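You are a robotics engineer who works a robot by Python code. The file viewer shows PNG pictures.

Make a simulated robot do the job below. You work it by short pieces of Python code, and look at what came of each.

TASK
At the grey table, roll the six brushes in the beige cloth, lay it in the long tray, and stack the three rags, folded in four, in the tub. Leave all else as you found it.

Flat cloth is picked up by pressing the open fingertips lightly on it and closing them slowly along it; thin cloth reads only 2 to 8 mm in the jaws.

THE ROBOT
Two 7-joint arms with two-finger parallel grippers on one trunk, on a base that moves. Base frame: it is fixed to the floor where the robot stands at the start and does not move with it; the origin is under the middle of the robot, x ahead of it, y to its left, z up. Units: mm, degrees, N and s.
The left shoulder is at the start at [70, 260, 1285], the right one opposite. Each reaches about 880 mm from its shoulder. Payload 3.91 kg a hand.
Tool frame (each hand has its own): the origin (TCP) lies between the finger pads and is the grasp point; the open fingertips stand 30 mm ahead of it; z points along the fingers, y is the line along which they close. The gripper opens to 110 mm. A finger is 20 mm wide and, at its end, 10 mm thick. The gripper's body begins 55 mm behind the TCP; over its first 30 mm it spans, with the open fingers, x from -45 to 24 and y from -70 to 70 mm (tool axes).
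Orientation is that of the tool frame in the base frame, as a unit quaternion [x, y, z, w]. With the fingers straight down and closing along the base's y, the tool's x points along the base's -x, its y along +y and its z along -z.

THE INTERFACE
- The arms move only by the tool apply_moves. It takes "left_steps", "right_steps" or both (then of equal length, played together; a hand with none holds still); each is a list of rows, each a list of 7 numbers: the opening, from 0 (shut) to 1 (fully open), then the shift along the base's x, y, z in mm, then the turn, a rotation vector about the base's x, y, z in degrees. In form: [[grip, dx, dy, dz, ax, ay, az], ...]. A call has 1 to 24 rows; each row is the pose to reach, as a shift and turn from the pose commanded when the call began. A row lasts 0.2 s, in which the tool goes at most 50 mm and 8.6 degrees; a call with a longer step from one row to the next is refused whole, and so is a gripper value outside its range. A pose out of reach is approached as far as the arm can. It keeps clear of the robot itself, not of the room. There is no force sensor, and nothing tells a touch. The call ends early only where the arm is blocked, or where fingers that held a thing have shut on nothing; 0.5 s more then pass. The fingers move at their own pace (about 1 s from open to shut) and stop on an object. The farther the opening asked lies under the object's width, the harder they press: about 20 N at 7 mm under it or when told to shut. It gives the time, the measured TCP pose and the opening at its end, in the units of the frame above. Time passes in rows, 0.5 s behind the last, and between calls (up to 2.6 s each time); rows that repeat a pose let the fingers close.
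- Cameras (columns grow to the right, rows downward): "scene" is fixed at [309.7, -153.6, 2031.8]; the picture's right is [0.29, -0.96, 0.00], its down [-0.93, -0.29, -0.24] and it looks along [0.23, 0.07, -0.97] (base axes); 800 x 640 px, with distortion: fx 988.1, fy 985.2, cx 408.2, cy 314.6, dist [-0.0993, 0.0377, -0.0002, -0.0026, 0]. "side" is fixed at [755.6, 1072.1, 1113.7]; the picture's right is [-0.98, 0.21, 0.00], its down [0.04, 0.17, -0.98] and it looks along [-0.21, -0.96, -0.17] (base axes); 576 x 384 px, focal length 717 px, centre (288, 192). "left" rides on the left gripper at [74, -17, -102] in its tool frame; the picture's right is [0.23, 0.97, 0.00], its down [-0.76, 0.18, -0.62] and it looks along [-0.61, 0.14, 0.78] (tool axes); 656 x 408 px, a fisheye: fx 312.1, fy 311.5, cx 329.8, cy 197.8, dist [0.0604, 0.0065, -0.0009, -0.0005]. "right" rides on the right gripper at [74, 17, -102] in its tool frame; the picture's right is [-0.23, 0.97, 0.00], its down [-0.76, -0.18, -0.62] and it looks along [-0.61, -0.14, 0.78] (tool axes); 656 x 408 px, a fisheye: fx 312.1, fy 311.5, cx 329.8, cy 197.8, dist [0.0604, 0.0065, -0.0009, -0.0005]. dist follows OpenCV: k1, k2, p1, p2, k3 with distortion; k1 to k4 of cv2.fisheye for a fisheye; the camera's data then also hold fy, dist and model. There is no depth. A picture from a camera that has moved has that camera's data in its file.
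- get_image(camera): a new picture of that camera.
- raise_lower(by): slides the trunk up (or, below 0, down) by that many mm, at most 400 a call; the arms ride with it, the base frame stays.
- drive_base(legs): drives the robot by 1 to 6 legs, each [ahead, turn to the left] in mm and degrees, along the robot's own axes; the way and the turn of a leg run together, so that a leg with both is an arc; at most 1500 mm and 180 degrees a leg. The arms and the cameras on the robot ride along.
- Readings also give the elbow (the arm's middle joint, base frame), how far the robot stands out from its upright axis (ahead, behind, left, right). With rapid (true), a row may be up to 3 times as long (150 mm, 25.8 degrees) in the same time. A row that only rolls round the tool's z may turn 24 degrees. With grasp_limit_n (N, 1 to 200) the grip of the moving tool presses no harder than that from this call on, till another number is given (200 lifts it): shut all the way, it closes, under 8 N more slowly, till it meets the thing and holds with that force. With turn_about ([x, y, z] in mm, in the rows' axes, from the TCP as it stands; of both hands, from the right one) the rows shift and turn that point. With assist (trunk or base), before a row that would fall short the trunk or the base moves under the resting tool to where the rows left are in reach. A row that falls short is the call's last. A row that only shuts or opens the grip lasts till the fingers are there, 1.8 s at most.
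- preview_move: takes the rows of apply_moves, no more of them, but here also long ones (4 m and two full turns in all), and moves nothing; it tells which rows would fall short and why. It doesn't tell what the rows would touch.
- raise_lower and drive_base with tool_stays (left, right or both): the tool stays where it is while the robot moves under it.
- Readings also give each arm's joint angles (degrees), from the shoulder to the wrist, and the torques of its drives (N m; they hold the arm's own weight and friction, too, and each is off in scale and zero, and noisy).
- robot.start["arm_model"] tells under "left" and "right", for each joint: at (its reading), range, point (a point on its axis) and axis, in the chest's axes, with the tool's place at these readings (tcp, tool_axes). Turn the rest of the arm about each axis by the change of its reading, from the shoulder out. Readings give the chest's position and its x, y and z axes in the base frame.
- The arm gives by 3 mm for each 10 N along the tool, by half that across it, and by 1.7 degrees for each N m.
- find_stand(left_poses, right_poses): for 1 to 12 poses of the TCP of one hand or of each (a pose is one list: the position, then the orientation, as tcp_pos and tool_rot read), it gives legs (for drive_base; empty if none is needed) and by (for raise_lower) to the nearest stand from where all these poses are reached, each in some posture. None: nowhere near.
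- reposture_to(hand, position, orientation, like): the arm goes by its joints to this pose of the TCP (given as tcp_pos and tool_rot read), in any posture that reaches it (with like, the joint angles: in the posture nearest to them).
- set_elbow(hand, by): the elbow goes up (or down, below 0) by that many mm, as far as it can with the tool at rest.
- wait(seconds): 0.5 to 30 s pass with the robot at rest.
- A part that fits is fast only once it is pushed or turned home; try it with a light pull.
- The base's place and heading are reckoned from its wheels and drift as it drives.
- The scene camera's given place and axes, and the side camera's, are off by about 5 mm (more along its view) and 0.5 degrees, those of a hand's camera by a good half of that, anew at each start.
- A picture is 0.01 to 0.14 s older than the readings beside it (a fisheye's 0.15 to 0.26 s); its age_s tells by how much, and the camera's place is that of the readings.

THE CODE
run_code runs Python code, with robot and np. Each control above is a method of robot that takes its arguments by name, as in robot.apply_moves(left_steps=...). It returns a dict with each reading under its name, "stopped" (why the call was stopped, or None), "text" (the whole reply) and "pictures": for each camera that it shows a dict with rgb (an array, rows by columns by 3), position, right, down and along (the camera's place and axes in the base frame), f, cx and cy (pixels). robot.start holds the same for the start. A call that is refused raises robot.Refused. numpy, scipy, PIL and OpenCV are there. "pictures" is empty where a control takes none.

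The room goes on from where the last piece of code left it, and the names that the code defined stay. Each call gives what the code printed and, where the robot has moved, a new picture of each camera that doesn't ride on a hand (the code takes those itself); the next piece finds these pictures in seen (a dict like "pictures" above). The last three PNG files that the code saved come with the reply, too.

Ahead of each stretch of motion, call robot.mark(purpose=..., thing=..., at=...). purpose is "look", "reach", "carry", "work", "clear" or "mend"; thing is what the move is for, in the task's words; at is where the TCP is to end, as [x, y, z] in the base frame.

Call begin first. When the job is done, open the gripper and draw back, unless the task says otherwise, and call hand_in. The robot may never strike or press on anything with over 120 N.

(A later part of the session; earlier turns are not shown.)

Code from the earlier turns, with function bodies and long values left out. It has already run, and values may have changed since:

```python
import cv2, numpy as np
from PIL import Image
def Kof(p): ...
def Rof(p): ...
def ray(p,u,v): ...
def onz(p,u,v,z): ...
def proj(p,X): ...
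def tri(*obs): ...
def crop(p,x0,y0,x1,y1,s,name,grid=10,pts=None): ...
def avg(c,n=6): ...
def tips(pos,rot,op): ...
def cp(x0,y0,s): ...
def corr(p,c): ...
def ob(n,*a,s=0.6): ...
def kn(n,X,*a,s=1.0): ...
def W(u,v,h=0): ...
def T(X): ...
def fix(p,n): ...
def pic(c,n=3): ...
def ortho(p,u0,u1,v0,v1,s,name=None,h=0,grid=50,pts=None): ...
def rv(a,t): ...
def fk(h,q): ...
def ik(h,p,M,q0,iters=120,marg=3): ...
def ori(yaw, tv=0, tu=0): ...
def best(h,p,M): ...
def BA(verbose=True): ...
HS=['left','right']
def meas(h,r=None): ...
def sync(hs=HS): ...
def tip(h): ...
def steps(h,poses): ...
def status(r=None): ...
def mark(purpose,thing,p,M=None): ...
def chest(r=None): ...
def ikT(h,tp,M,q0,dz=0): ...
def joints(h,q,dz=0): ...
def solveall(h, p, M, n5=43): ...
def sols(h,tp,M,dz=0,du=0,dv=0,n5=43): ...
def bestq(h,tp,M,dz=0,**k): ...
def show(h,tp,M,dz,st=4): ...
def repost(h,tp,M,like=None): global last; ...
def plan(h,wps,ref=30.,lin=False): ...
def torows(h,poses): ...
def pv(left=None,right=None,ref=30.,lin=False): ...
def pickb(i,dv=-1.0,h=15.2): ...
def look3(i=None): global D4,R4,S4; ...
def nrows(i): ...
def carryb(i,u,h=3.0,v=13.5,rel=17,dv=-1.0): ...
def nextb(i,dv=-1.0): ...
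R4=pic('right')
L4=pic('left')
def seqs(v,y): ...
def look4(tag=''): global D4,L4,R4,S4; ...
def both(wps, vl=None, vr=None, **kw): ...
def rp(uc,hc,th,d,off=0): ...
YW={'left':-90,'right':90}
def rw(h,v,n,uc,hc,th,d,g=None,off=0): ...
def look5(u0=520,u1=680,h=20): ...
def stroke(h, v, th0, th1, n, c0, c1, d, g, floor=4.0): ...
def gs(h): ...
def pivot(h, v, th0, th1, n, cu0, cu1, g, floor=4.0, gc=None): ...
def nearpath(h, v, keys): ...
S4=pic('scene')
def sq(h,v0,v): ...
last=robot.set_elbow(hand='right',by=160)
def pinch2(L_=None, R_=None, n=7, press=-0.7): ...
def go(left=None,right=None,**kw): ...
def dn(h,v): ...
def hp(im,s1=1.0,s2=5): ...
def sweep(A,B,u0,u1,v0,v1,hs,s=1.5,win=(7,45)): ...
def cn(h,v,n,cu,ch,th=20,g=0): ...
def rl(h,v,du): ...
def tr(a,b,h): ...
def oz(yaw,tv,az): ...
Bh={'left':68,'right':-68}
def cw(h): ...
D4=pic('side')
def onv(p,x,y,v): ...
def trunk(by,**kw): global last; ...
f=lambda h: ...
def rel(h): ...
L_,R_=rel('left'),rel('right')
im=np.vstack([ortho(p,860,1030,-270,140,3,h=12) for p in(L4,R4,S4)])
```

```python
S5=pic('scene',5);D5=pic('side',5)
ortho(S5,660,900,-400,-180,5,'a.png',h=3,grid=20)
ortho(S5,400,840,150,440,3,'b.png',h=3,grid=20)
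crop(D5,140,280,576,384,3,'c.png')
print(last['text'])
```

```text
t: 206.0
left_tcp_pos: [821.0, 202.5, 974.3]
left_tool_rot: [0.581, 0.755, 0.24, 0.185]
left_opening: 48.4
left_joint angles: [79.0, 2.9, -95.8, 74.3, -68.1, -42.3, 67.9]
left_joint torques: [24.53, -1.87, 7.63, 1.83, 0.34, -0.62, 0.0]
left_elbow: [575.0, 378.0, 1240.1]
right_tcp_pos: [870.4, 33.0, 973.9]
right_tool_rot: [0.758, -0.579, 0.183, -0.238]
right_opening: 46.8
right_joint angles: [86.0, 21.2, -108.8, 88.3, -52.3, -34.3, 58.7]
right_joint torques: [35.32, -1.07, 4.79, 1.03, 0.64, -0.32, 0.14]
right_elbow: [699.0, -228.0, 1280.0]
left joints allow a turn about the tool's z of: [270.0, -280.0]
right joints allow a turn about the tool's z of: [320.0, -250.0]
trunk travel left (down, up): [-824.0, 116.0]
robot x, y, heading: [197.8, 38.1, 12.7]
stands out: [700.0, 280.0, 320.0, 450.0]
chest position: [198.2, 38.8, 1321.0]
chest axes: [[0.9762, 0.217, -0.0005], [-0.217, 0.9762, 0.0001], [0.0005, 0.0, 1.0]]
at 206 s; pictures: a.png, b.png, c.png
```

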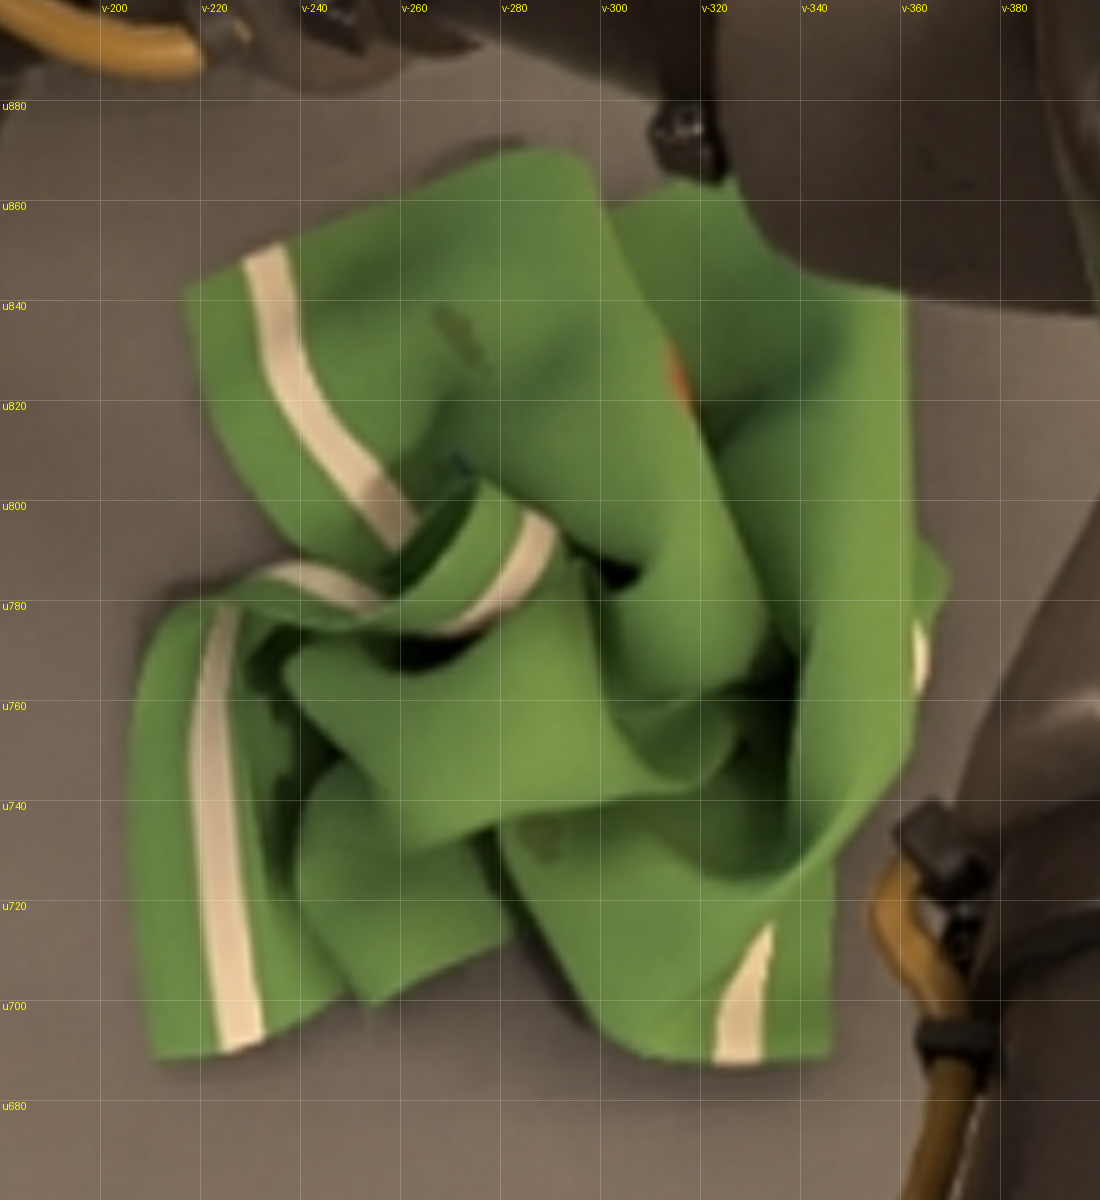

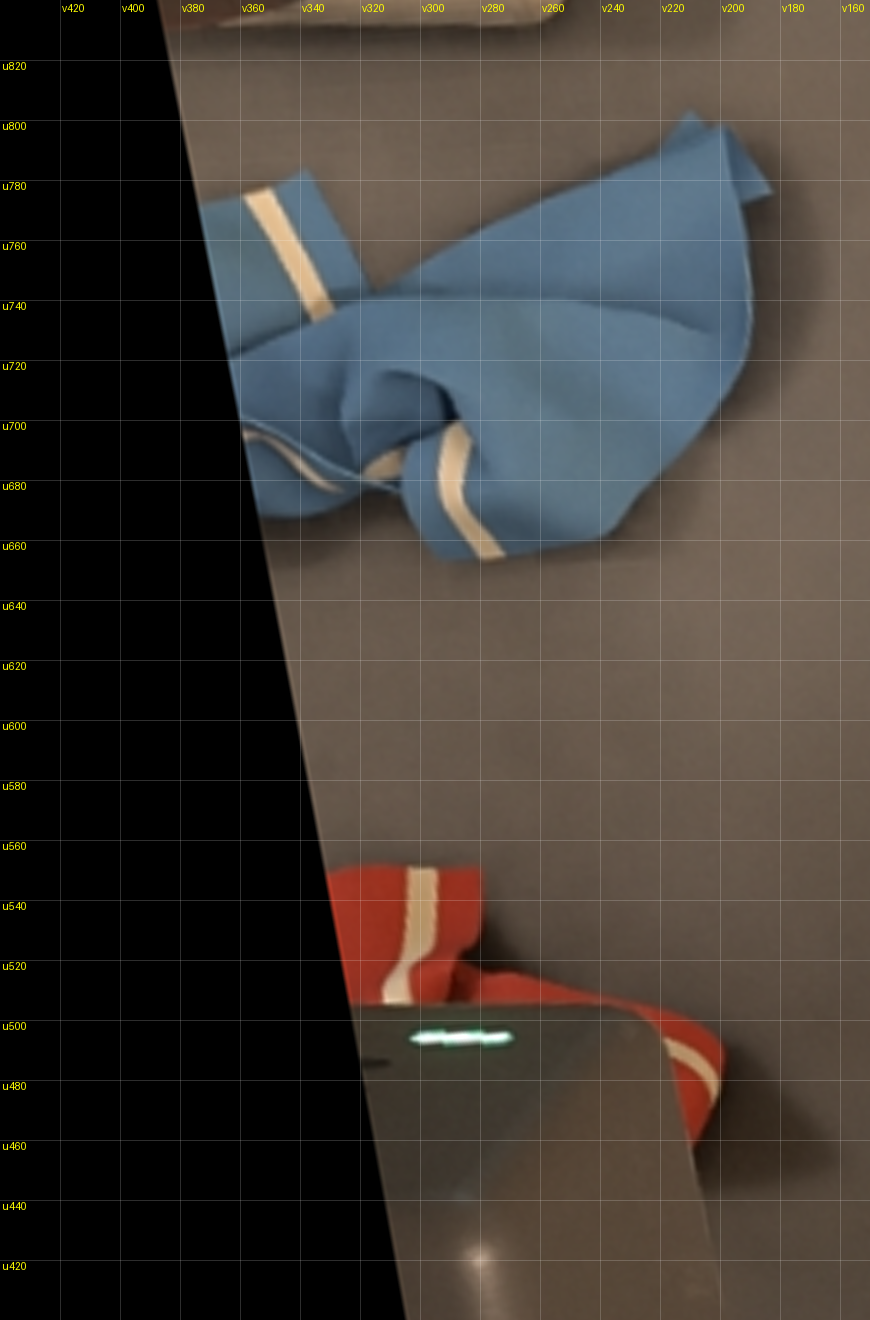

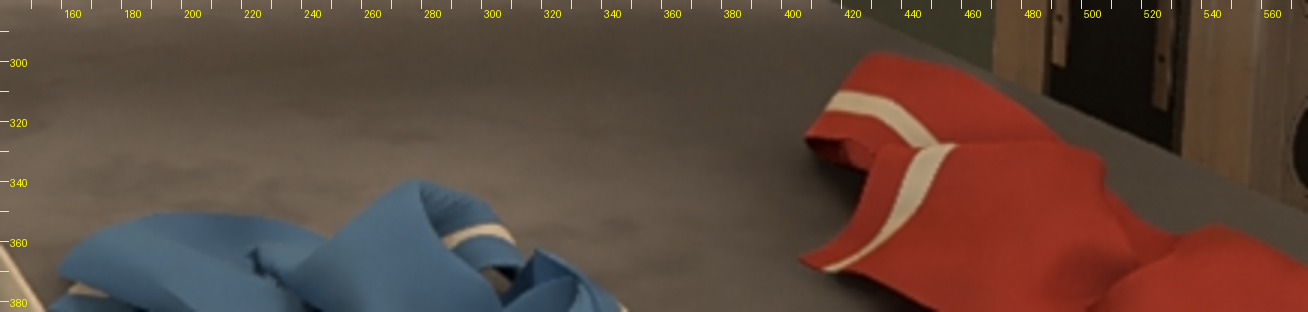

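```python
def mq(h,tp,M,dz):
    q=bestq(h,tp,M,dz); return None if q is None else int(q[7])
for dz in(0,-60,-120,-180):
    print('dz',dz,'C1 left',[(tu,mq('left',[708,-225,0],ori(-90,0,-tu),dz)) for tu in(0,5,10,15,20,25)])
    print('   tub',mq('left',[1010,351,150],ori(-90,40),dz),mq('left',[875,351,20],ori(-90,15),dz),' C4 right',mq('right',[825,-235,0],ori(90),dz),
      ' hang',[(u,t,mq('left',[u,135,300],ori(-90,t),dz),mq('right',[u,-135,300],ori(90,t),dz)) for u,t in((520,0),(560,20),(700,0))])
```

```text
dz 0 C1 left [(0, None), (5, None), (10, None), (15, None), (20, None), (25, None)]
   tub 48 36  C4 right 25  hang [(520, 0, None, 0), (560, 20, None, None), (700, 0, 24, 24)]
dz -60 C1 left [(0, None), (5, None), (10, None), (15, None), (20, None), (25, 2)]
   tub 43 32  C4 right 24  hang [(520, 0, 0, 1), (560, 20, None, None), (700, 0, 24, 24)]
dz -120 C1 left [(0, None), (5, None), (10, None), (15, None), (20, 0), (25, 5)]
   tub 38 28  C4 right 22  hang [(520, 0, 4, 5), (560, 20, None, None), (700, 0, 23, 24)]
dz -180 C1 left [(0, None), (5, None), (10, None), (15, None), (20, 2), (25, 6)]
   tub 35 24  C4 right 20  hang [(520, 0, 9, 10), (560, 20, 3, 4), (700, 0, 20, 21)]
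at 206 s; pictures: none, as the robot has not moved
```

```python
import time;t0=time.time()
us=list(range(480,841,60))
for dz in(0,90):
  print('dz',dz,'u',us)
  for v,hh,tv in((135,0,0),(135,150,0),(135,300,0),(135,300,-20),(135,300,25),(0,0,0),(-60,0,0),(-135,0,0),(-135,0,15)):
    print('  left v',v,'h',hh,'tv',tv,[mq('left',[u,v,hh],ori(-90,tv),dz) for u in us])
print(time.time()-t0)
print([ (j['range']) for j in robot.start['arm_model']['left']['joints']] if 'joints' in robot.start['arm_model']['left'] else robot.start['arm_model']['left'])
```

```text
dz 0 u [480, 540, 600, 660, 720, 780, 840]
  left v 135 h 0 tv 0 [20, 22, 24, 25, 26, 25, 22]
  left v 135 h 150 tv 0 [None, 8, 20, 24, 24, 24, 20]
  left v 135 h 300 tv 0 [None, 2, 13, 24, 24, 20, 17]
  left v 135 h 300 tv -20 [5, 16, 24, 21, 16, 7, None]
  left v 135 h 300 tv 25 [None, None, None, 7, 19, 24, 24]
  left v 0 h 0 tv 0 [14, 17, 20, 20, 17, 11, 4]
  left v -60 h 0 tv 0 [8, 11, 12, 12, 8, 3, None]
  left v -135 h 0 tv 0 [8, 6, 2, None, None, None, None]
  left v -135 h 0 tv 15 [12, 13, 10, 7, 4, 0, None]
dz 90 u [480, 540, 600, 660, 720, 780, 840]
  left v 135 h 0 tv 0 [24, 28, 28, 28, 28, 25, None]
  left v 135 h 150 tv 0 [10, 19, 24, 24, 24, 24, 23]
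  left v 135 h 300 tv 0 [None, 4, 16, 24, 24, 22, 20]
  left v 135 h 300 tv -20 [8, 19, 24, 21, 18, 11, None]
  left v 135 h 300 tv 25 [None, None, 0, 10, 21, 24, 25]
  left v 0 h 0 tv 0 [20, 20, 20, 19, 14, 6, None]
  left v -60 h 0 tv 0 [18, 14, 13, 10, 5, None, None]
  left v -135 h 0 tv 0 [9, 6, 3, None, None, None, None]
  left v -135 h 0 tv 15 [14, 13, 10, 6, 0, None, None]
1.4682438373565674
{'at': [47.62, -14.21, -12.19, 64.09, -0.84, -113.29, 19.36], 'range': [[-66.0, 170.0], [-23.0, 147.0], [-147.0, 147.0], [2.0, 144.0], [-84.0, 84.0], [-115.0, 115.0], [-172.0, 172.0]], 'point': [[69.7, 188.0, -5.9], [69.7, 260.4, -6.0], [151.0, 232.5, -80.1], [360.0, 161.1, -229.7], [573.7, 89.4, -166.3], [640.8, 65.7, -135.7], [640.9, 65.7, -190.7]], 'axis': [[0.0, -1.0, 0.0002], [0.6739, 0.0001, 0.7388], [-0.7162, 0.2456, 0.6533], [-0.3196, -0.9475, 0.0058], [-0.3732, 0.1315, 0.9184], [-0.3323, -0.9432, 0.0], [-0.0003, 0.0001, 1.0]], 'slides': [False, False, False, False, False, False, False], 'tcp': [640.9, 65.7, -325.7], 'tool_axes': [[-1.0, 0.001, -0.0003], [0.001, 1.0, -0.0001], [0.0003, -0.0001, -1.0]]}
at 206 s; pictures: none, as the robot has not moved
```

```python
mark('reach','the green rag',[770,-229,0],ori(83))
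L_=[(11,[660,130,130],ori(-35),30)]
R_=[(4,[815,-205,125],ori(88,15),90),(5,[770,-229,62],ori(83),109)]
if pv(left=L_,right=R_):
    go(left=L_,right=R_)
    look4()
    ortho(R4,660,880,-390,-170,5,'a.png',h=3,grid=20,pts=[(711,-222),(829,-236)])
    crop(D4,0,160,220,320,5,'c.png')
```

```text
left 11 rows; max step 20.2 mm 5.7 deg
right 11 rows; max step 20.5 mm 5.1 deg
every row is in reach
left tip [659.7 130.7 129.7] err [-0.3  0.7 -0.3] rot err 0.2 open 31.6 q [  90.   18. -112.  108.  -70.   -6.  144.] elbow [640. 347. 505.]
right tip [ 770.1 -228.    61.9] err [ 0.1  1.  -0.1] rot err 0.2 open 109.2 q [  81.   23. -108.   76.  -67.   -3.   60.] elbow [ 625. -387.  446.]
t 209.4 chest z 1319.8 stopped None
at 209 s; pictures: scene, side, b.png, a.png, c.png
```

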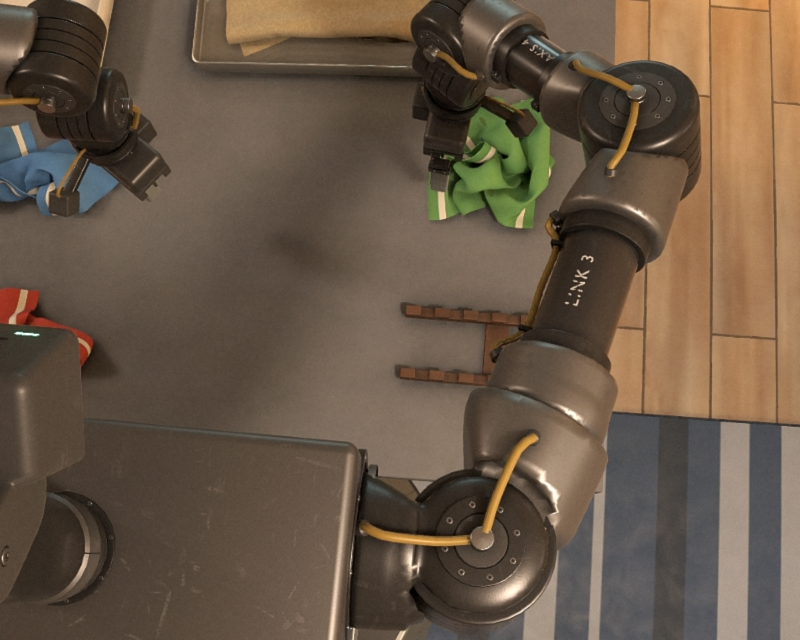

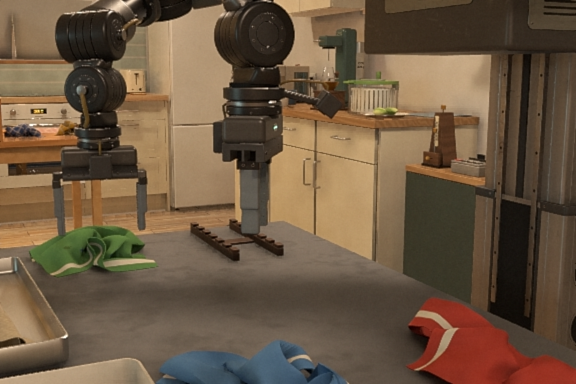

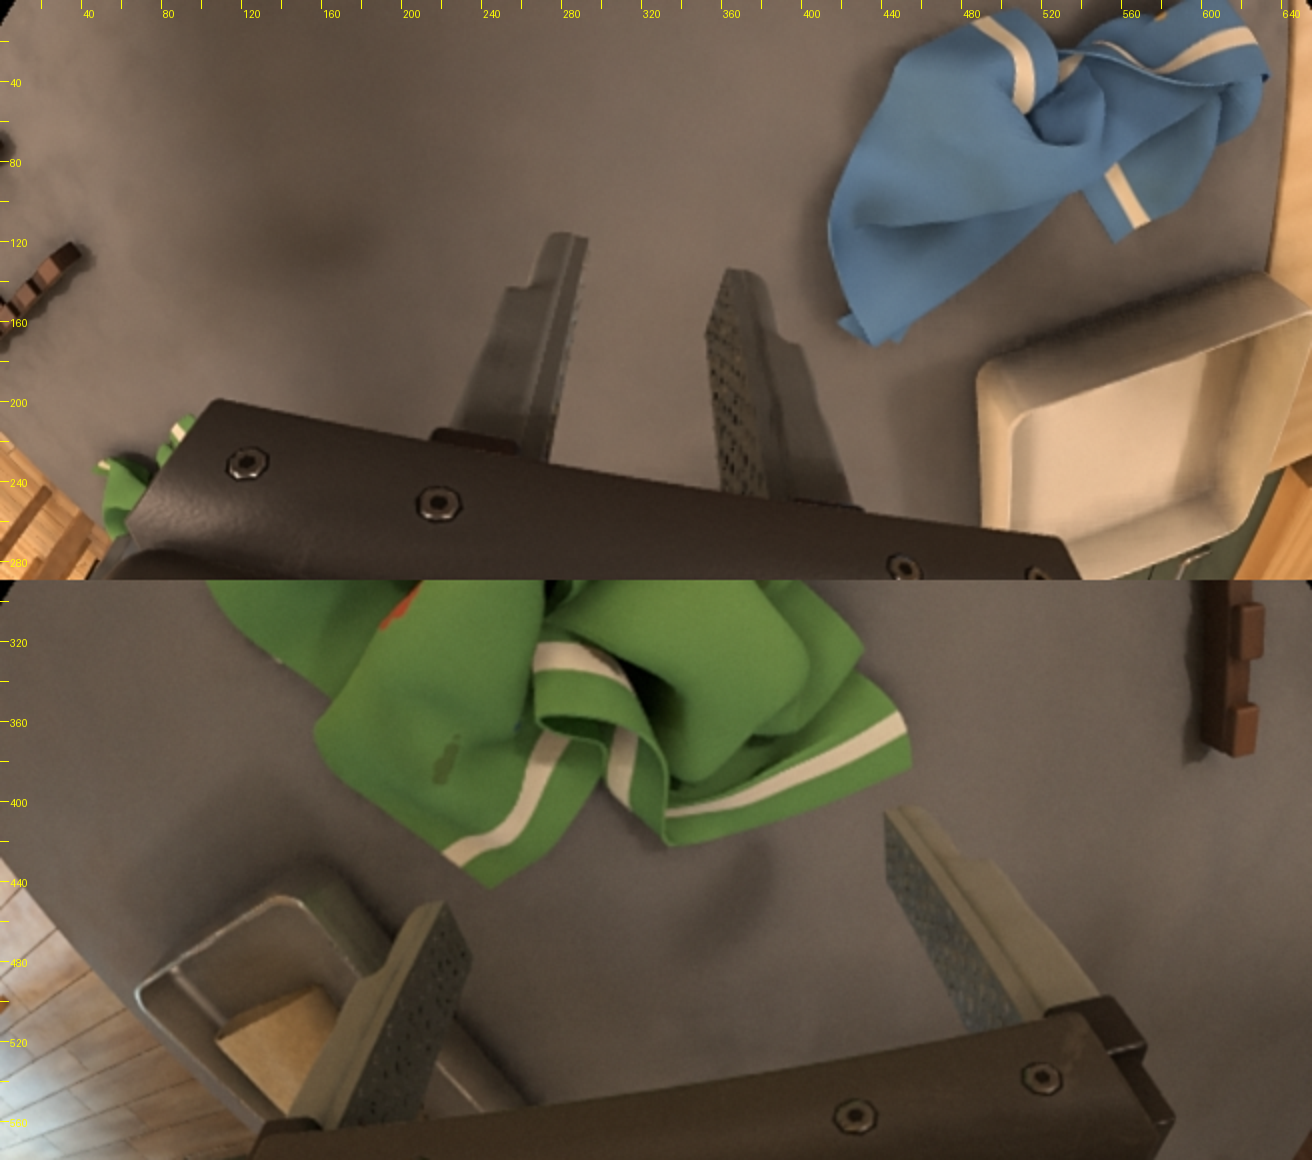

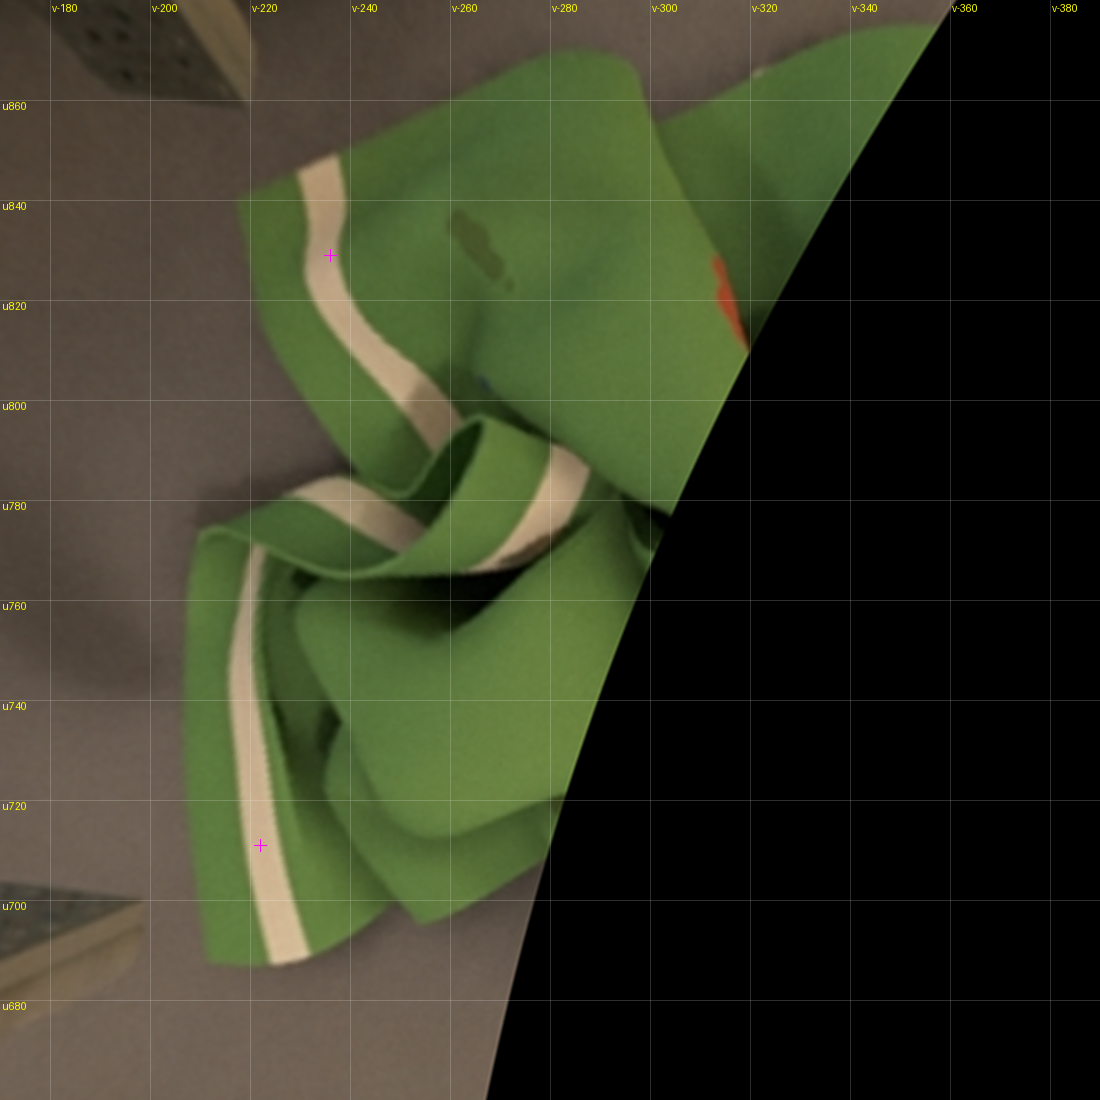

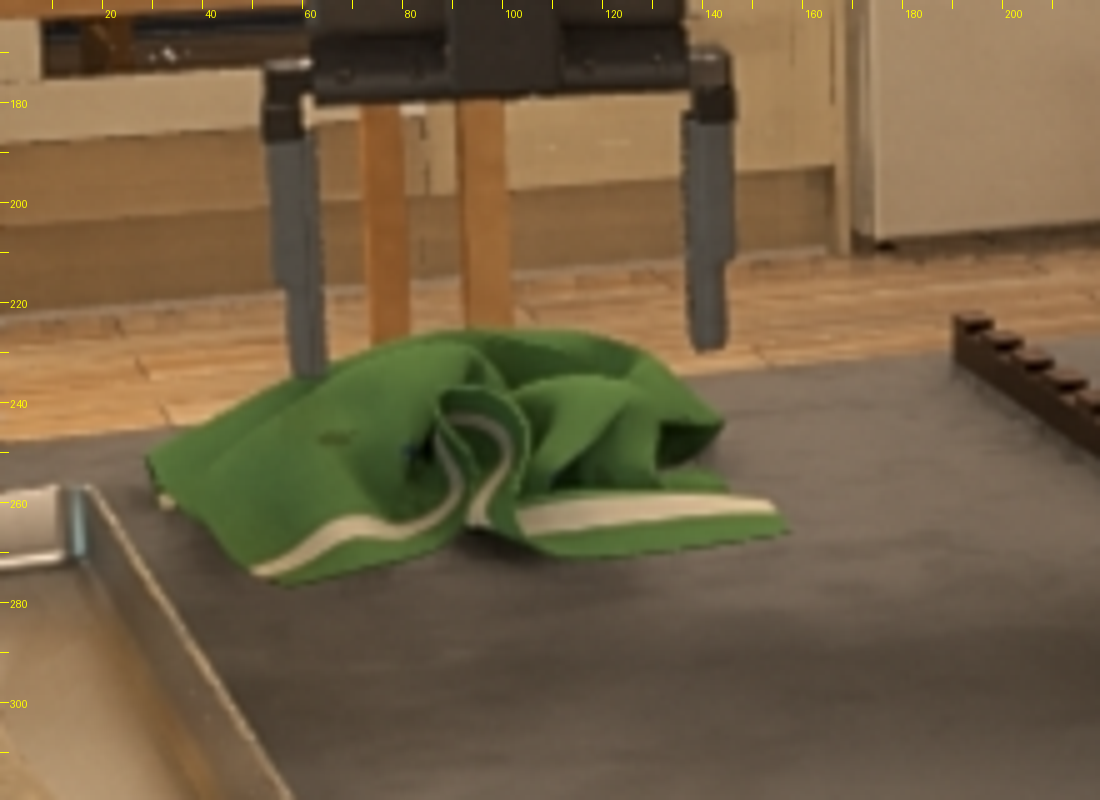

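```python
Lb=L4
R_=[(4,[770,-229,-0.3],None,109)]
go(right=R_,quiet=True)
mark('carry','the green rag',[722,-35,0],ori(65))
R_=[(9,[722,-35,-0.3],ori(65),109)]
go(right=R_)
look4()
ortho(S4,560,880,-340,80,3,'a.png',h=3,grid=20)
crop(D4,40,180,300,340,5,'c.png')
```

```text
left tip [659.6 131.1 129.7] err [-0.4  1.1 -0.3] rot err 0.2 open 31.6 q [  90.   18. -112.  108.  -70.   -6.  143.] elbow [640. 347. 505.]
right tip [721.8 -33.7   1.6] err [-0.2  1.3  1.9] rot err 0.1 open 109.2 q [  70.   -1. -103.   61.  -69.  -12.   87.] elbow [ 623. -227.  377.]
t 212.8 chest z 1320.3 stopped None
at 213 s; pictures: scene, side, b.png, a.png, c.png
```

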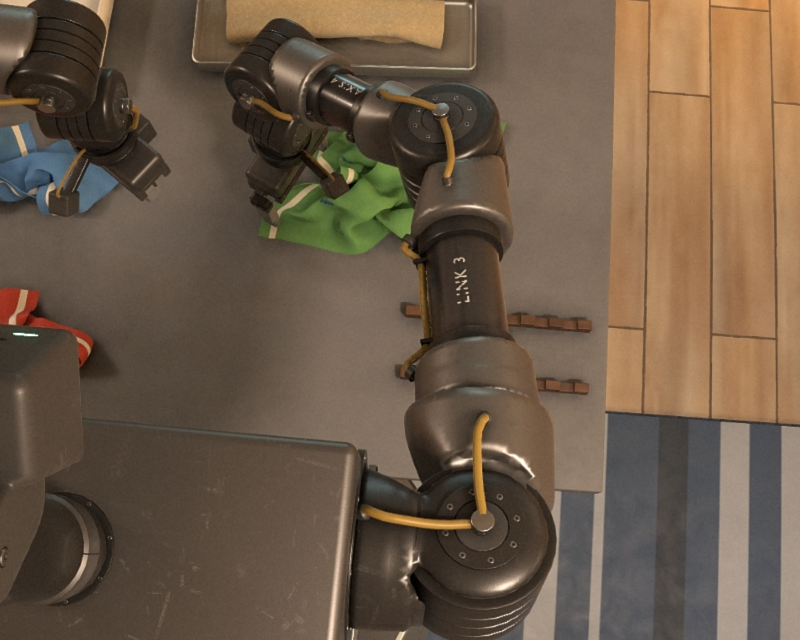

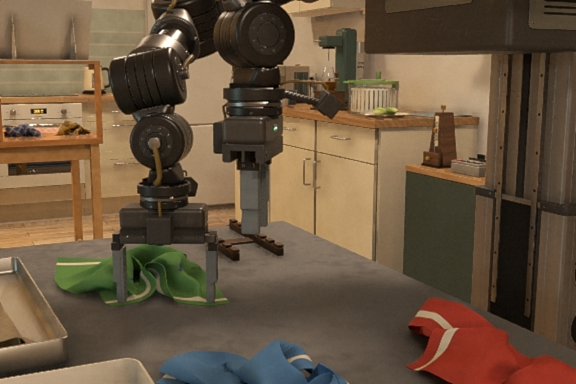

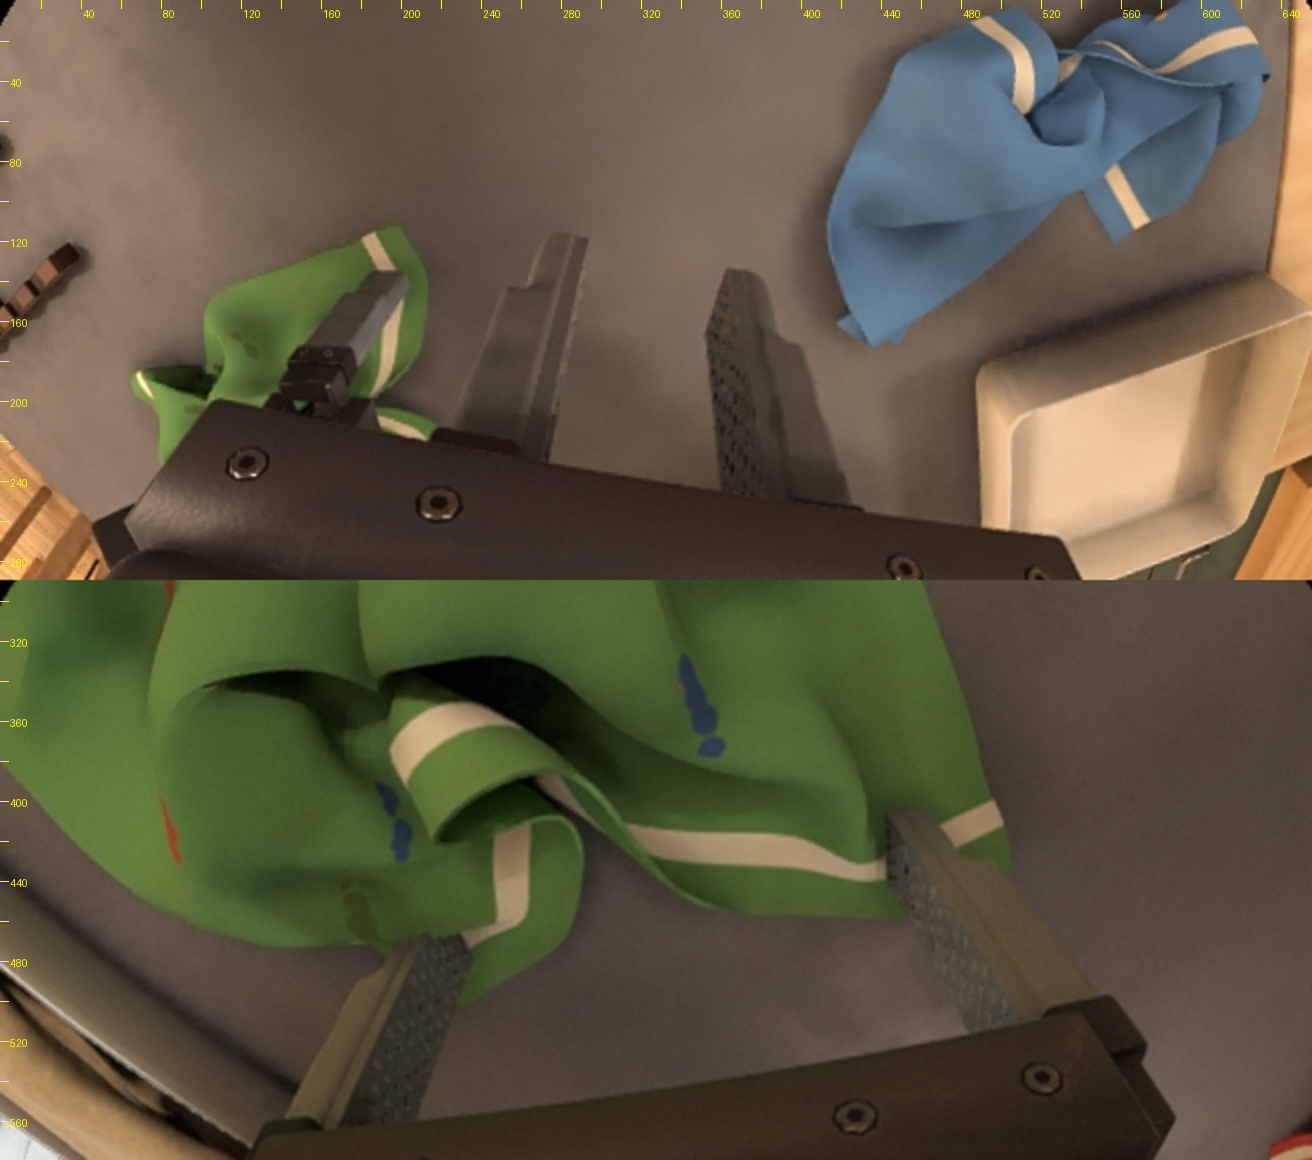

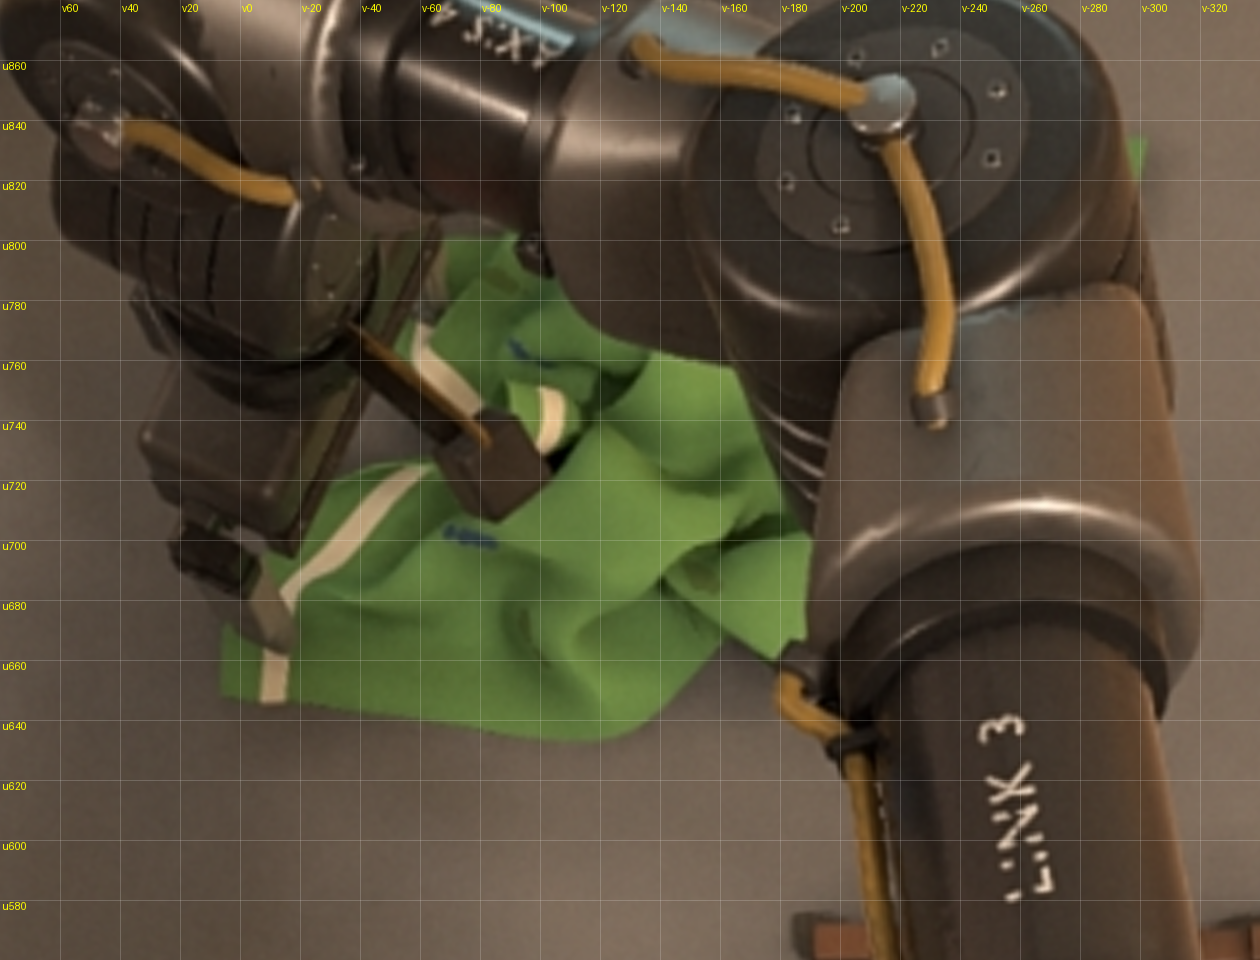

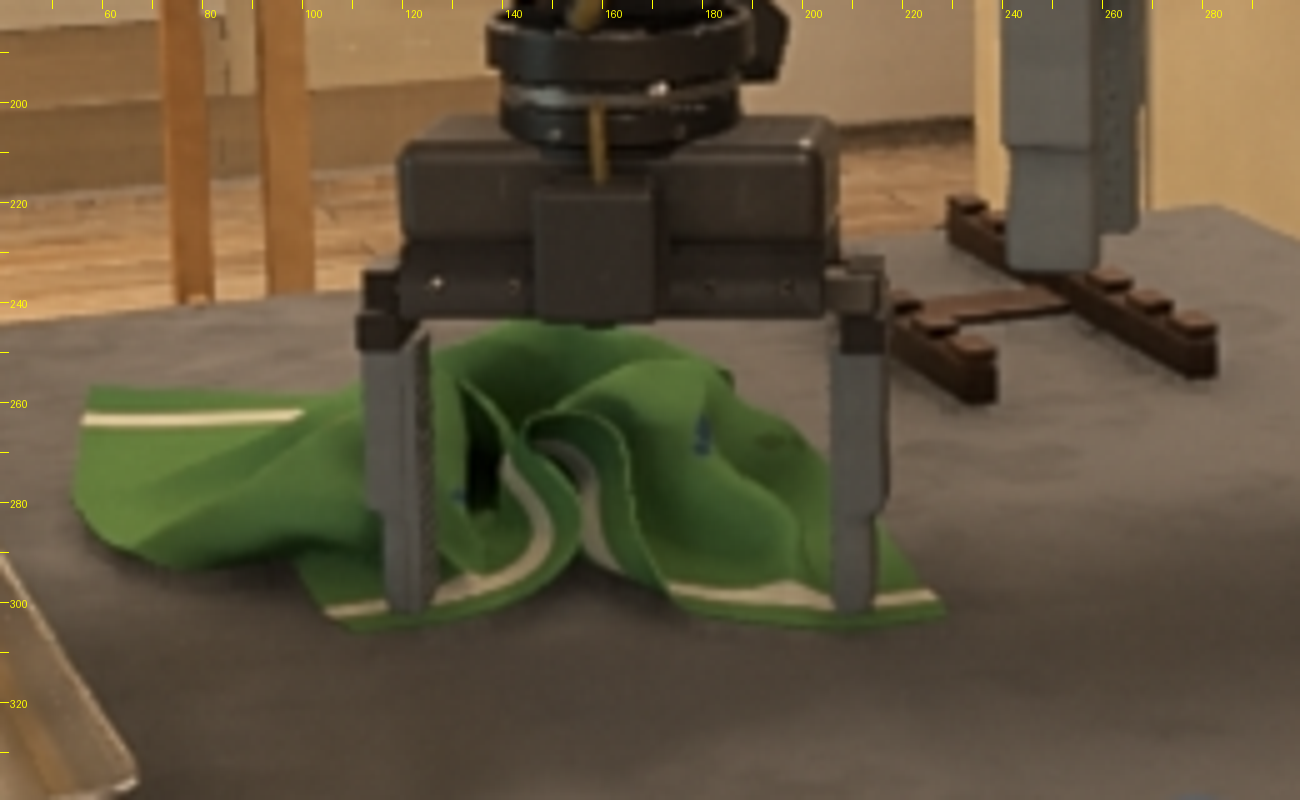

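```python
ortho(R4,620,840,-180,40,5,'a.png',h=2,grid=20)
ortho(L4,600,780,-320,40,3.5,'b.png',h=2,grid=20)
show('left',[664,-15,0],ori(-3),0)
print()
show('right',[775,-70,0],ori(185),0)
pv(left=[(5,[640,40,60],ori(-15),30),(3,[664,-15,0],ori(-3),30)],right=[(2,[725,-40,40],None,80),(6,[775,-70,0],ori(185),30)])
```

```text
sw  -11 [  22.  -22.   -3.   70.  -76. -110.   84.    1.] [432. 109. 203.]
   sw    1 [  19.  -11.  -35.   82.    8. -104.   26.   11.] [413. 163. 175.]
   sw   87 [ 59.  -3. -83.  67. -84. -31. 153.   0.] [596. 207. 323.]
   sw  100 [ 66.  -3. -97.  70. -76. -21. 159.   8.] [613. 205. 356.]
   sw  118 [  74.   -6. -114.   74.  -64.   -9.  168.    4.] [628. 191. 402.]

   sw  -27 [ 39. -21. -18.  45.  72. -86. 130.   2.] [ 515. -121.  262.]
   sw  -13 [ 36. -17. -25.  52.  60. -93. 145.   6.] [ 505. -145.  241.]
   sw   -1 [  31.  -11.  -20.   64.    8.  -97. -170.    2.] [ 485. -180.  213.]
   sw   13 [  38.  -10.   -8.   52.  -60.  -93. -112.   13.] [ 525. -195.  241.]
   sw   27 [ 43.  -8. -14.  45. -72. -86. -98.  12.] [ 548. -206.  262.]
   sw   61 [ 52.  -4. -38.  38. -80. -63. -78.   4.] [ 582. -222.  302.]
   sw   79 [ 57.  -2. -55.  38. -80. -46. -69.   4.] [ 596. -226.  324.]
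   sw  102 [ 64.  -1. -81.  42. -76. -24. -57.   8.] [ 613. -228.  355.]
   sw  120 [  71.   -1. -103.   48.  -68.   -5.  -45.   16.] [ 626. -226.  387.]
   sw  136 [  78.   -4. -124.   54.  -56.    9.  -31.   19.] [ 635. -215.  421.]
   sw  151 [  84.   -8. -143.   60.  -40.   18.  -16.    4.] [ 638. -195.  453.]
left 8 rows; max step 30.8 mm 4.0 deg
right 8 rows; max step 27.0 mm 20.0 deg
every row is in reach
at 213 s; pictures: scene, side, a.png, b.png
```

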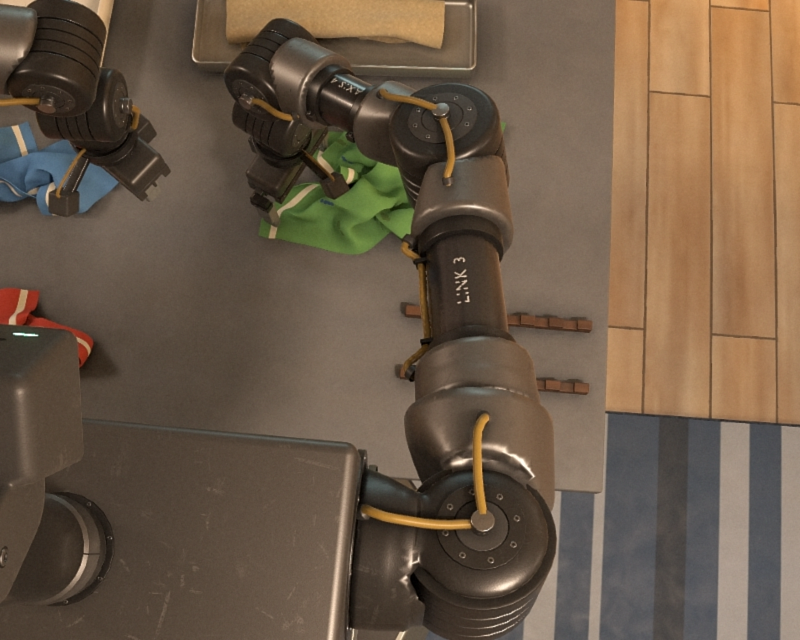

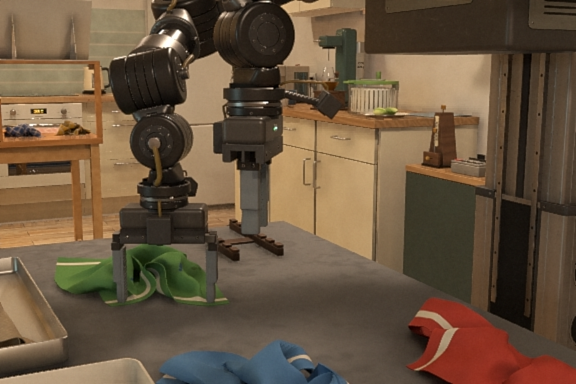

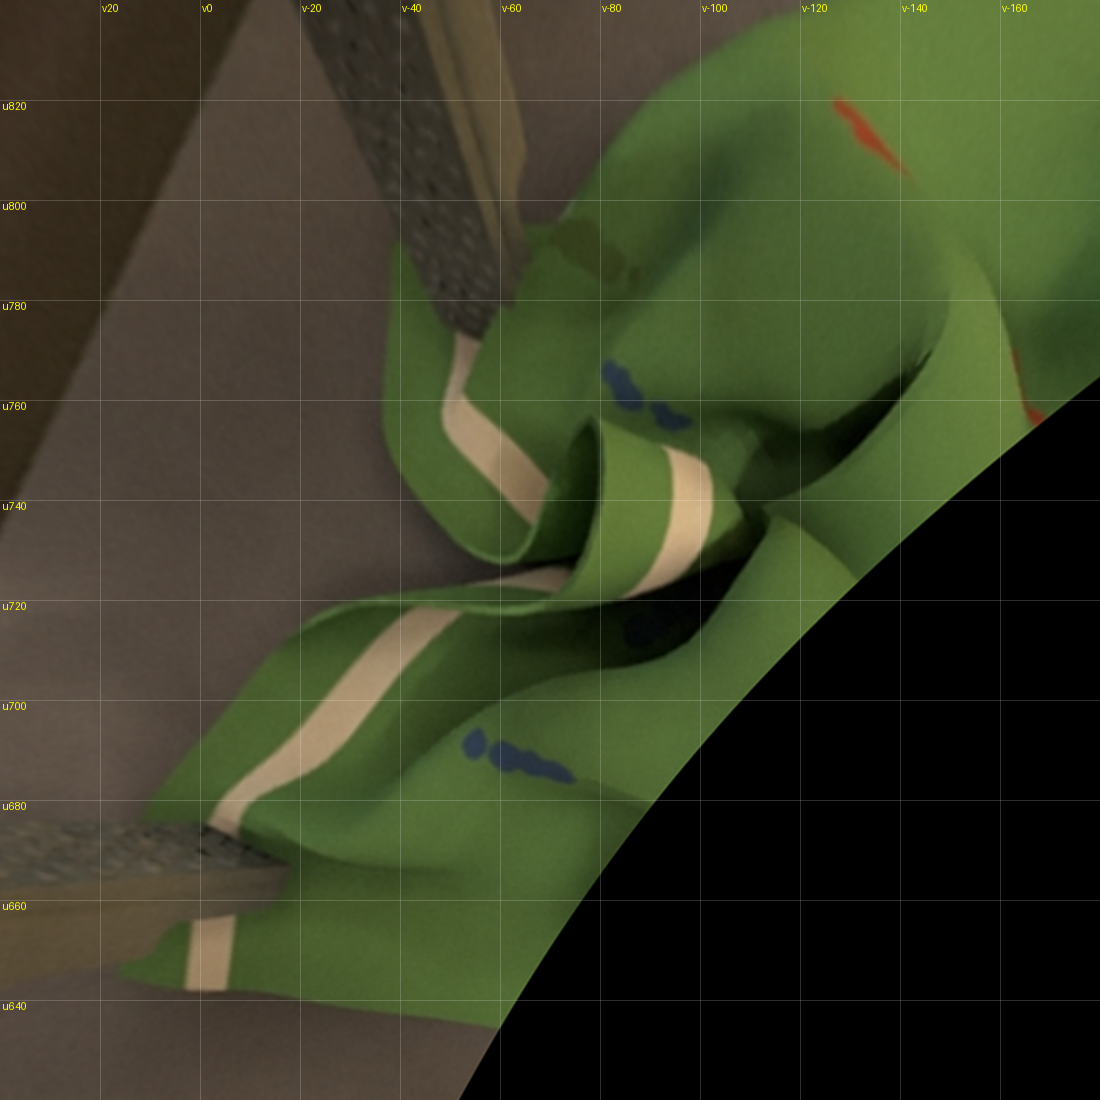

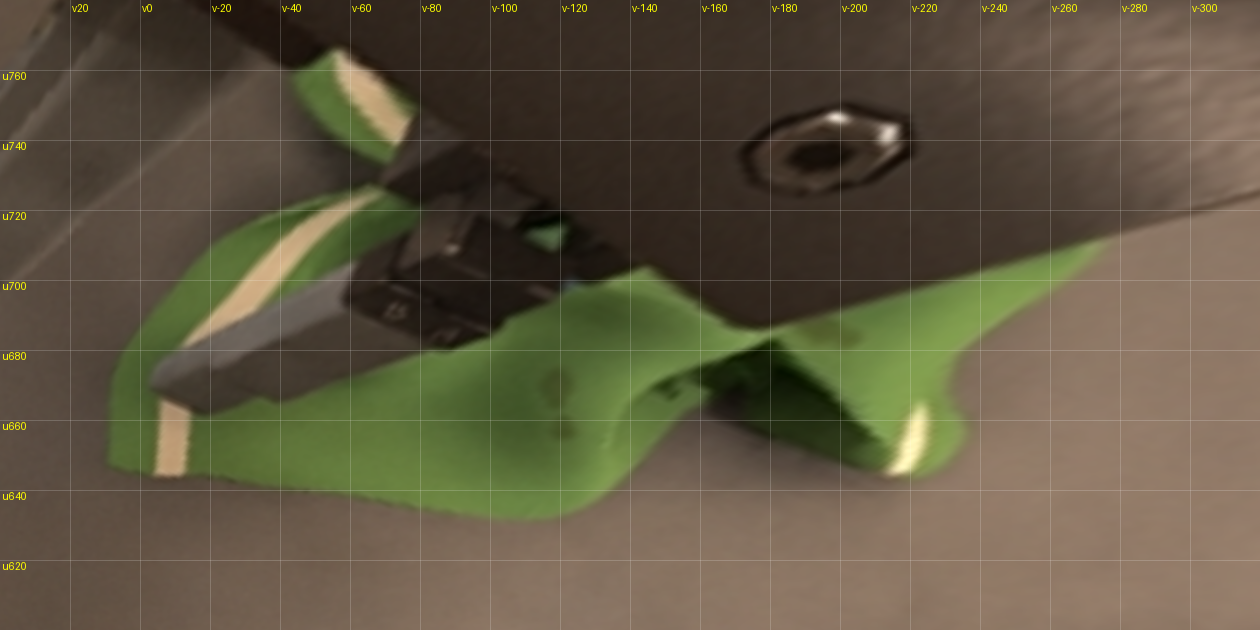

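```python
mark('reach','the green rag',[779,-62,0],ori(170))
R_=[(3,[728,-39,40],ori(68),100),(4,[755,-55,62],ori(101),50),(9,[779,-62,40],ori(170),30)]
L_=[(6,[640,100,110],ori(-30),30),(6,[650,10,65],ori(-19),30),(4,[660,-14,36],ori(-15),30)]
if pv(left=L_,right=R_):
    go(left=L_,right=R_)
    look4()
    im=np.hstack([ortho(L4,610,710,-70,30,6,h=3),ortho(R4,730,830,-110,-10,6,h=3)])
    Image.fromarray(im).save('a.png')
    ortho(S4,600,840,-140,60,4,'c.png',h=3,grid=20)
```

```text
left 16 rows; max step 20.2 mm 1.8 deg
right 16 rows; max step 16.2 mm 8.3 deg
every row is in reach
left tip [660.2 -13.1  36. ] err [0.2 0.9 0. ] rot err 0.3 open 31.6 q [  77.   -4. -112.   80.  -67.   -9.  160.] elbow [636. 199. 421.]
right tip [779.1 -60.9  40.5] err [0.1 1.1 0.5] rot err 0.3 open 41.0 q [  84.   -5. -127.   59.  -55.   12.  -11.] elbow [ 641. -211.  454.]
t 216.4 chest z 1320.3 stopped None
at 217 s; pictures: scene, side, b.png, a.png, c.png
```

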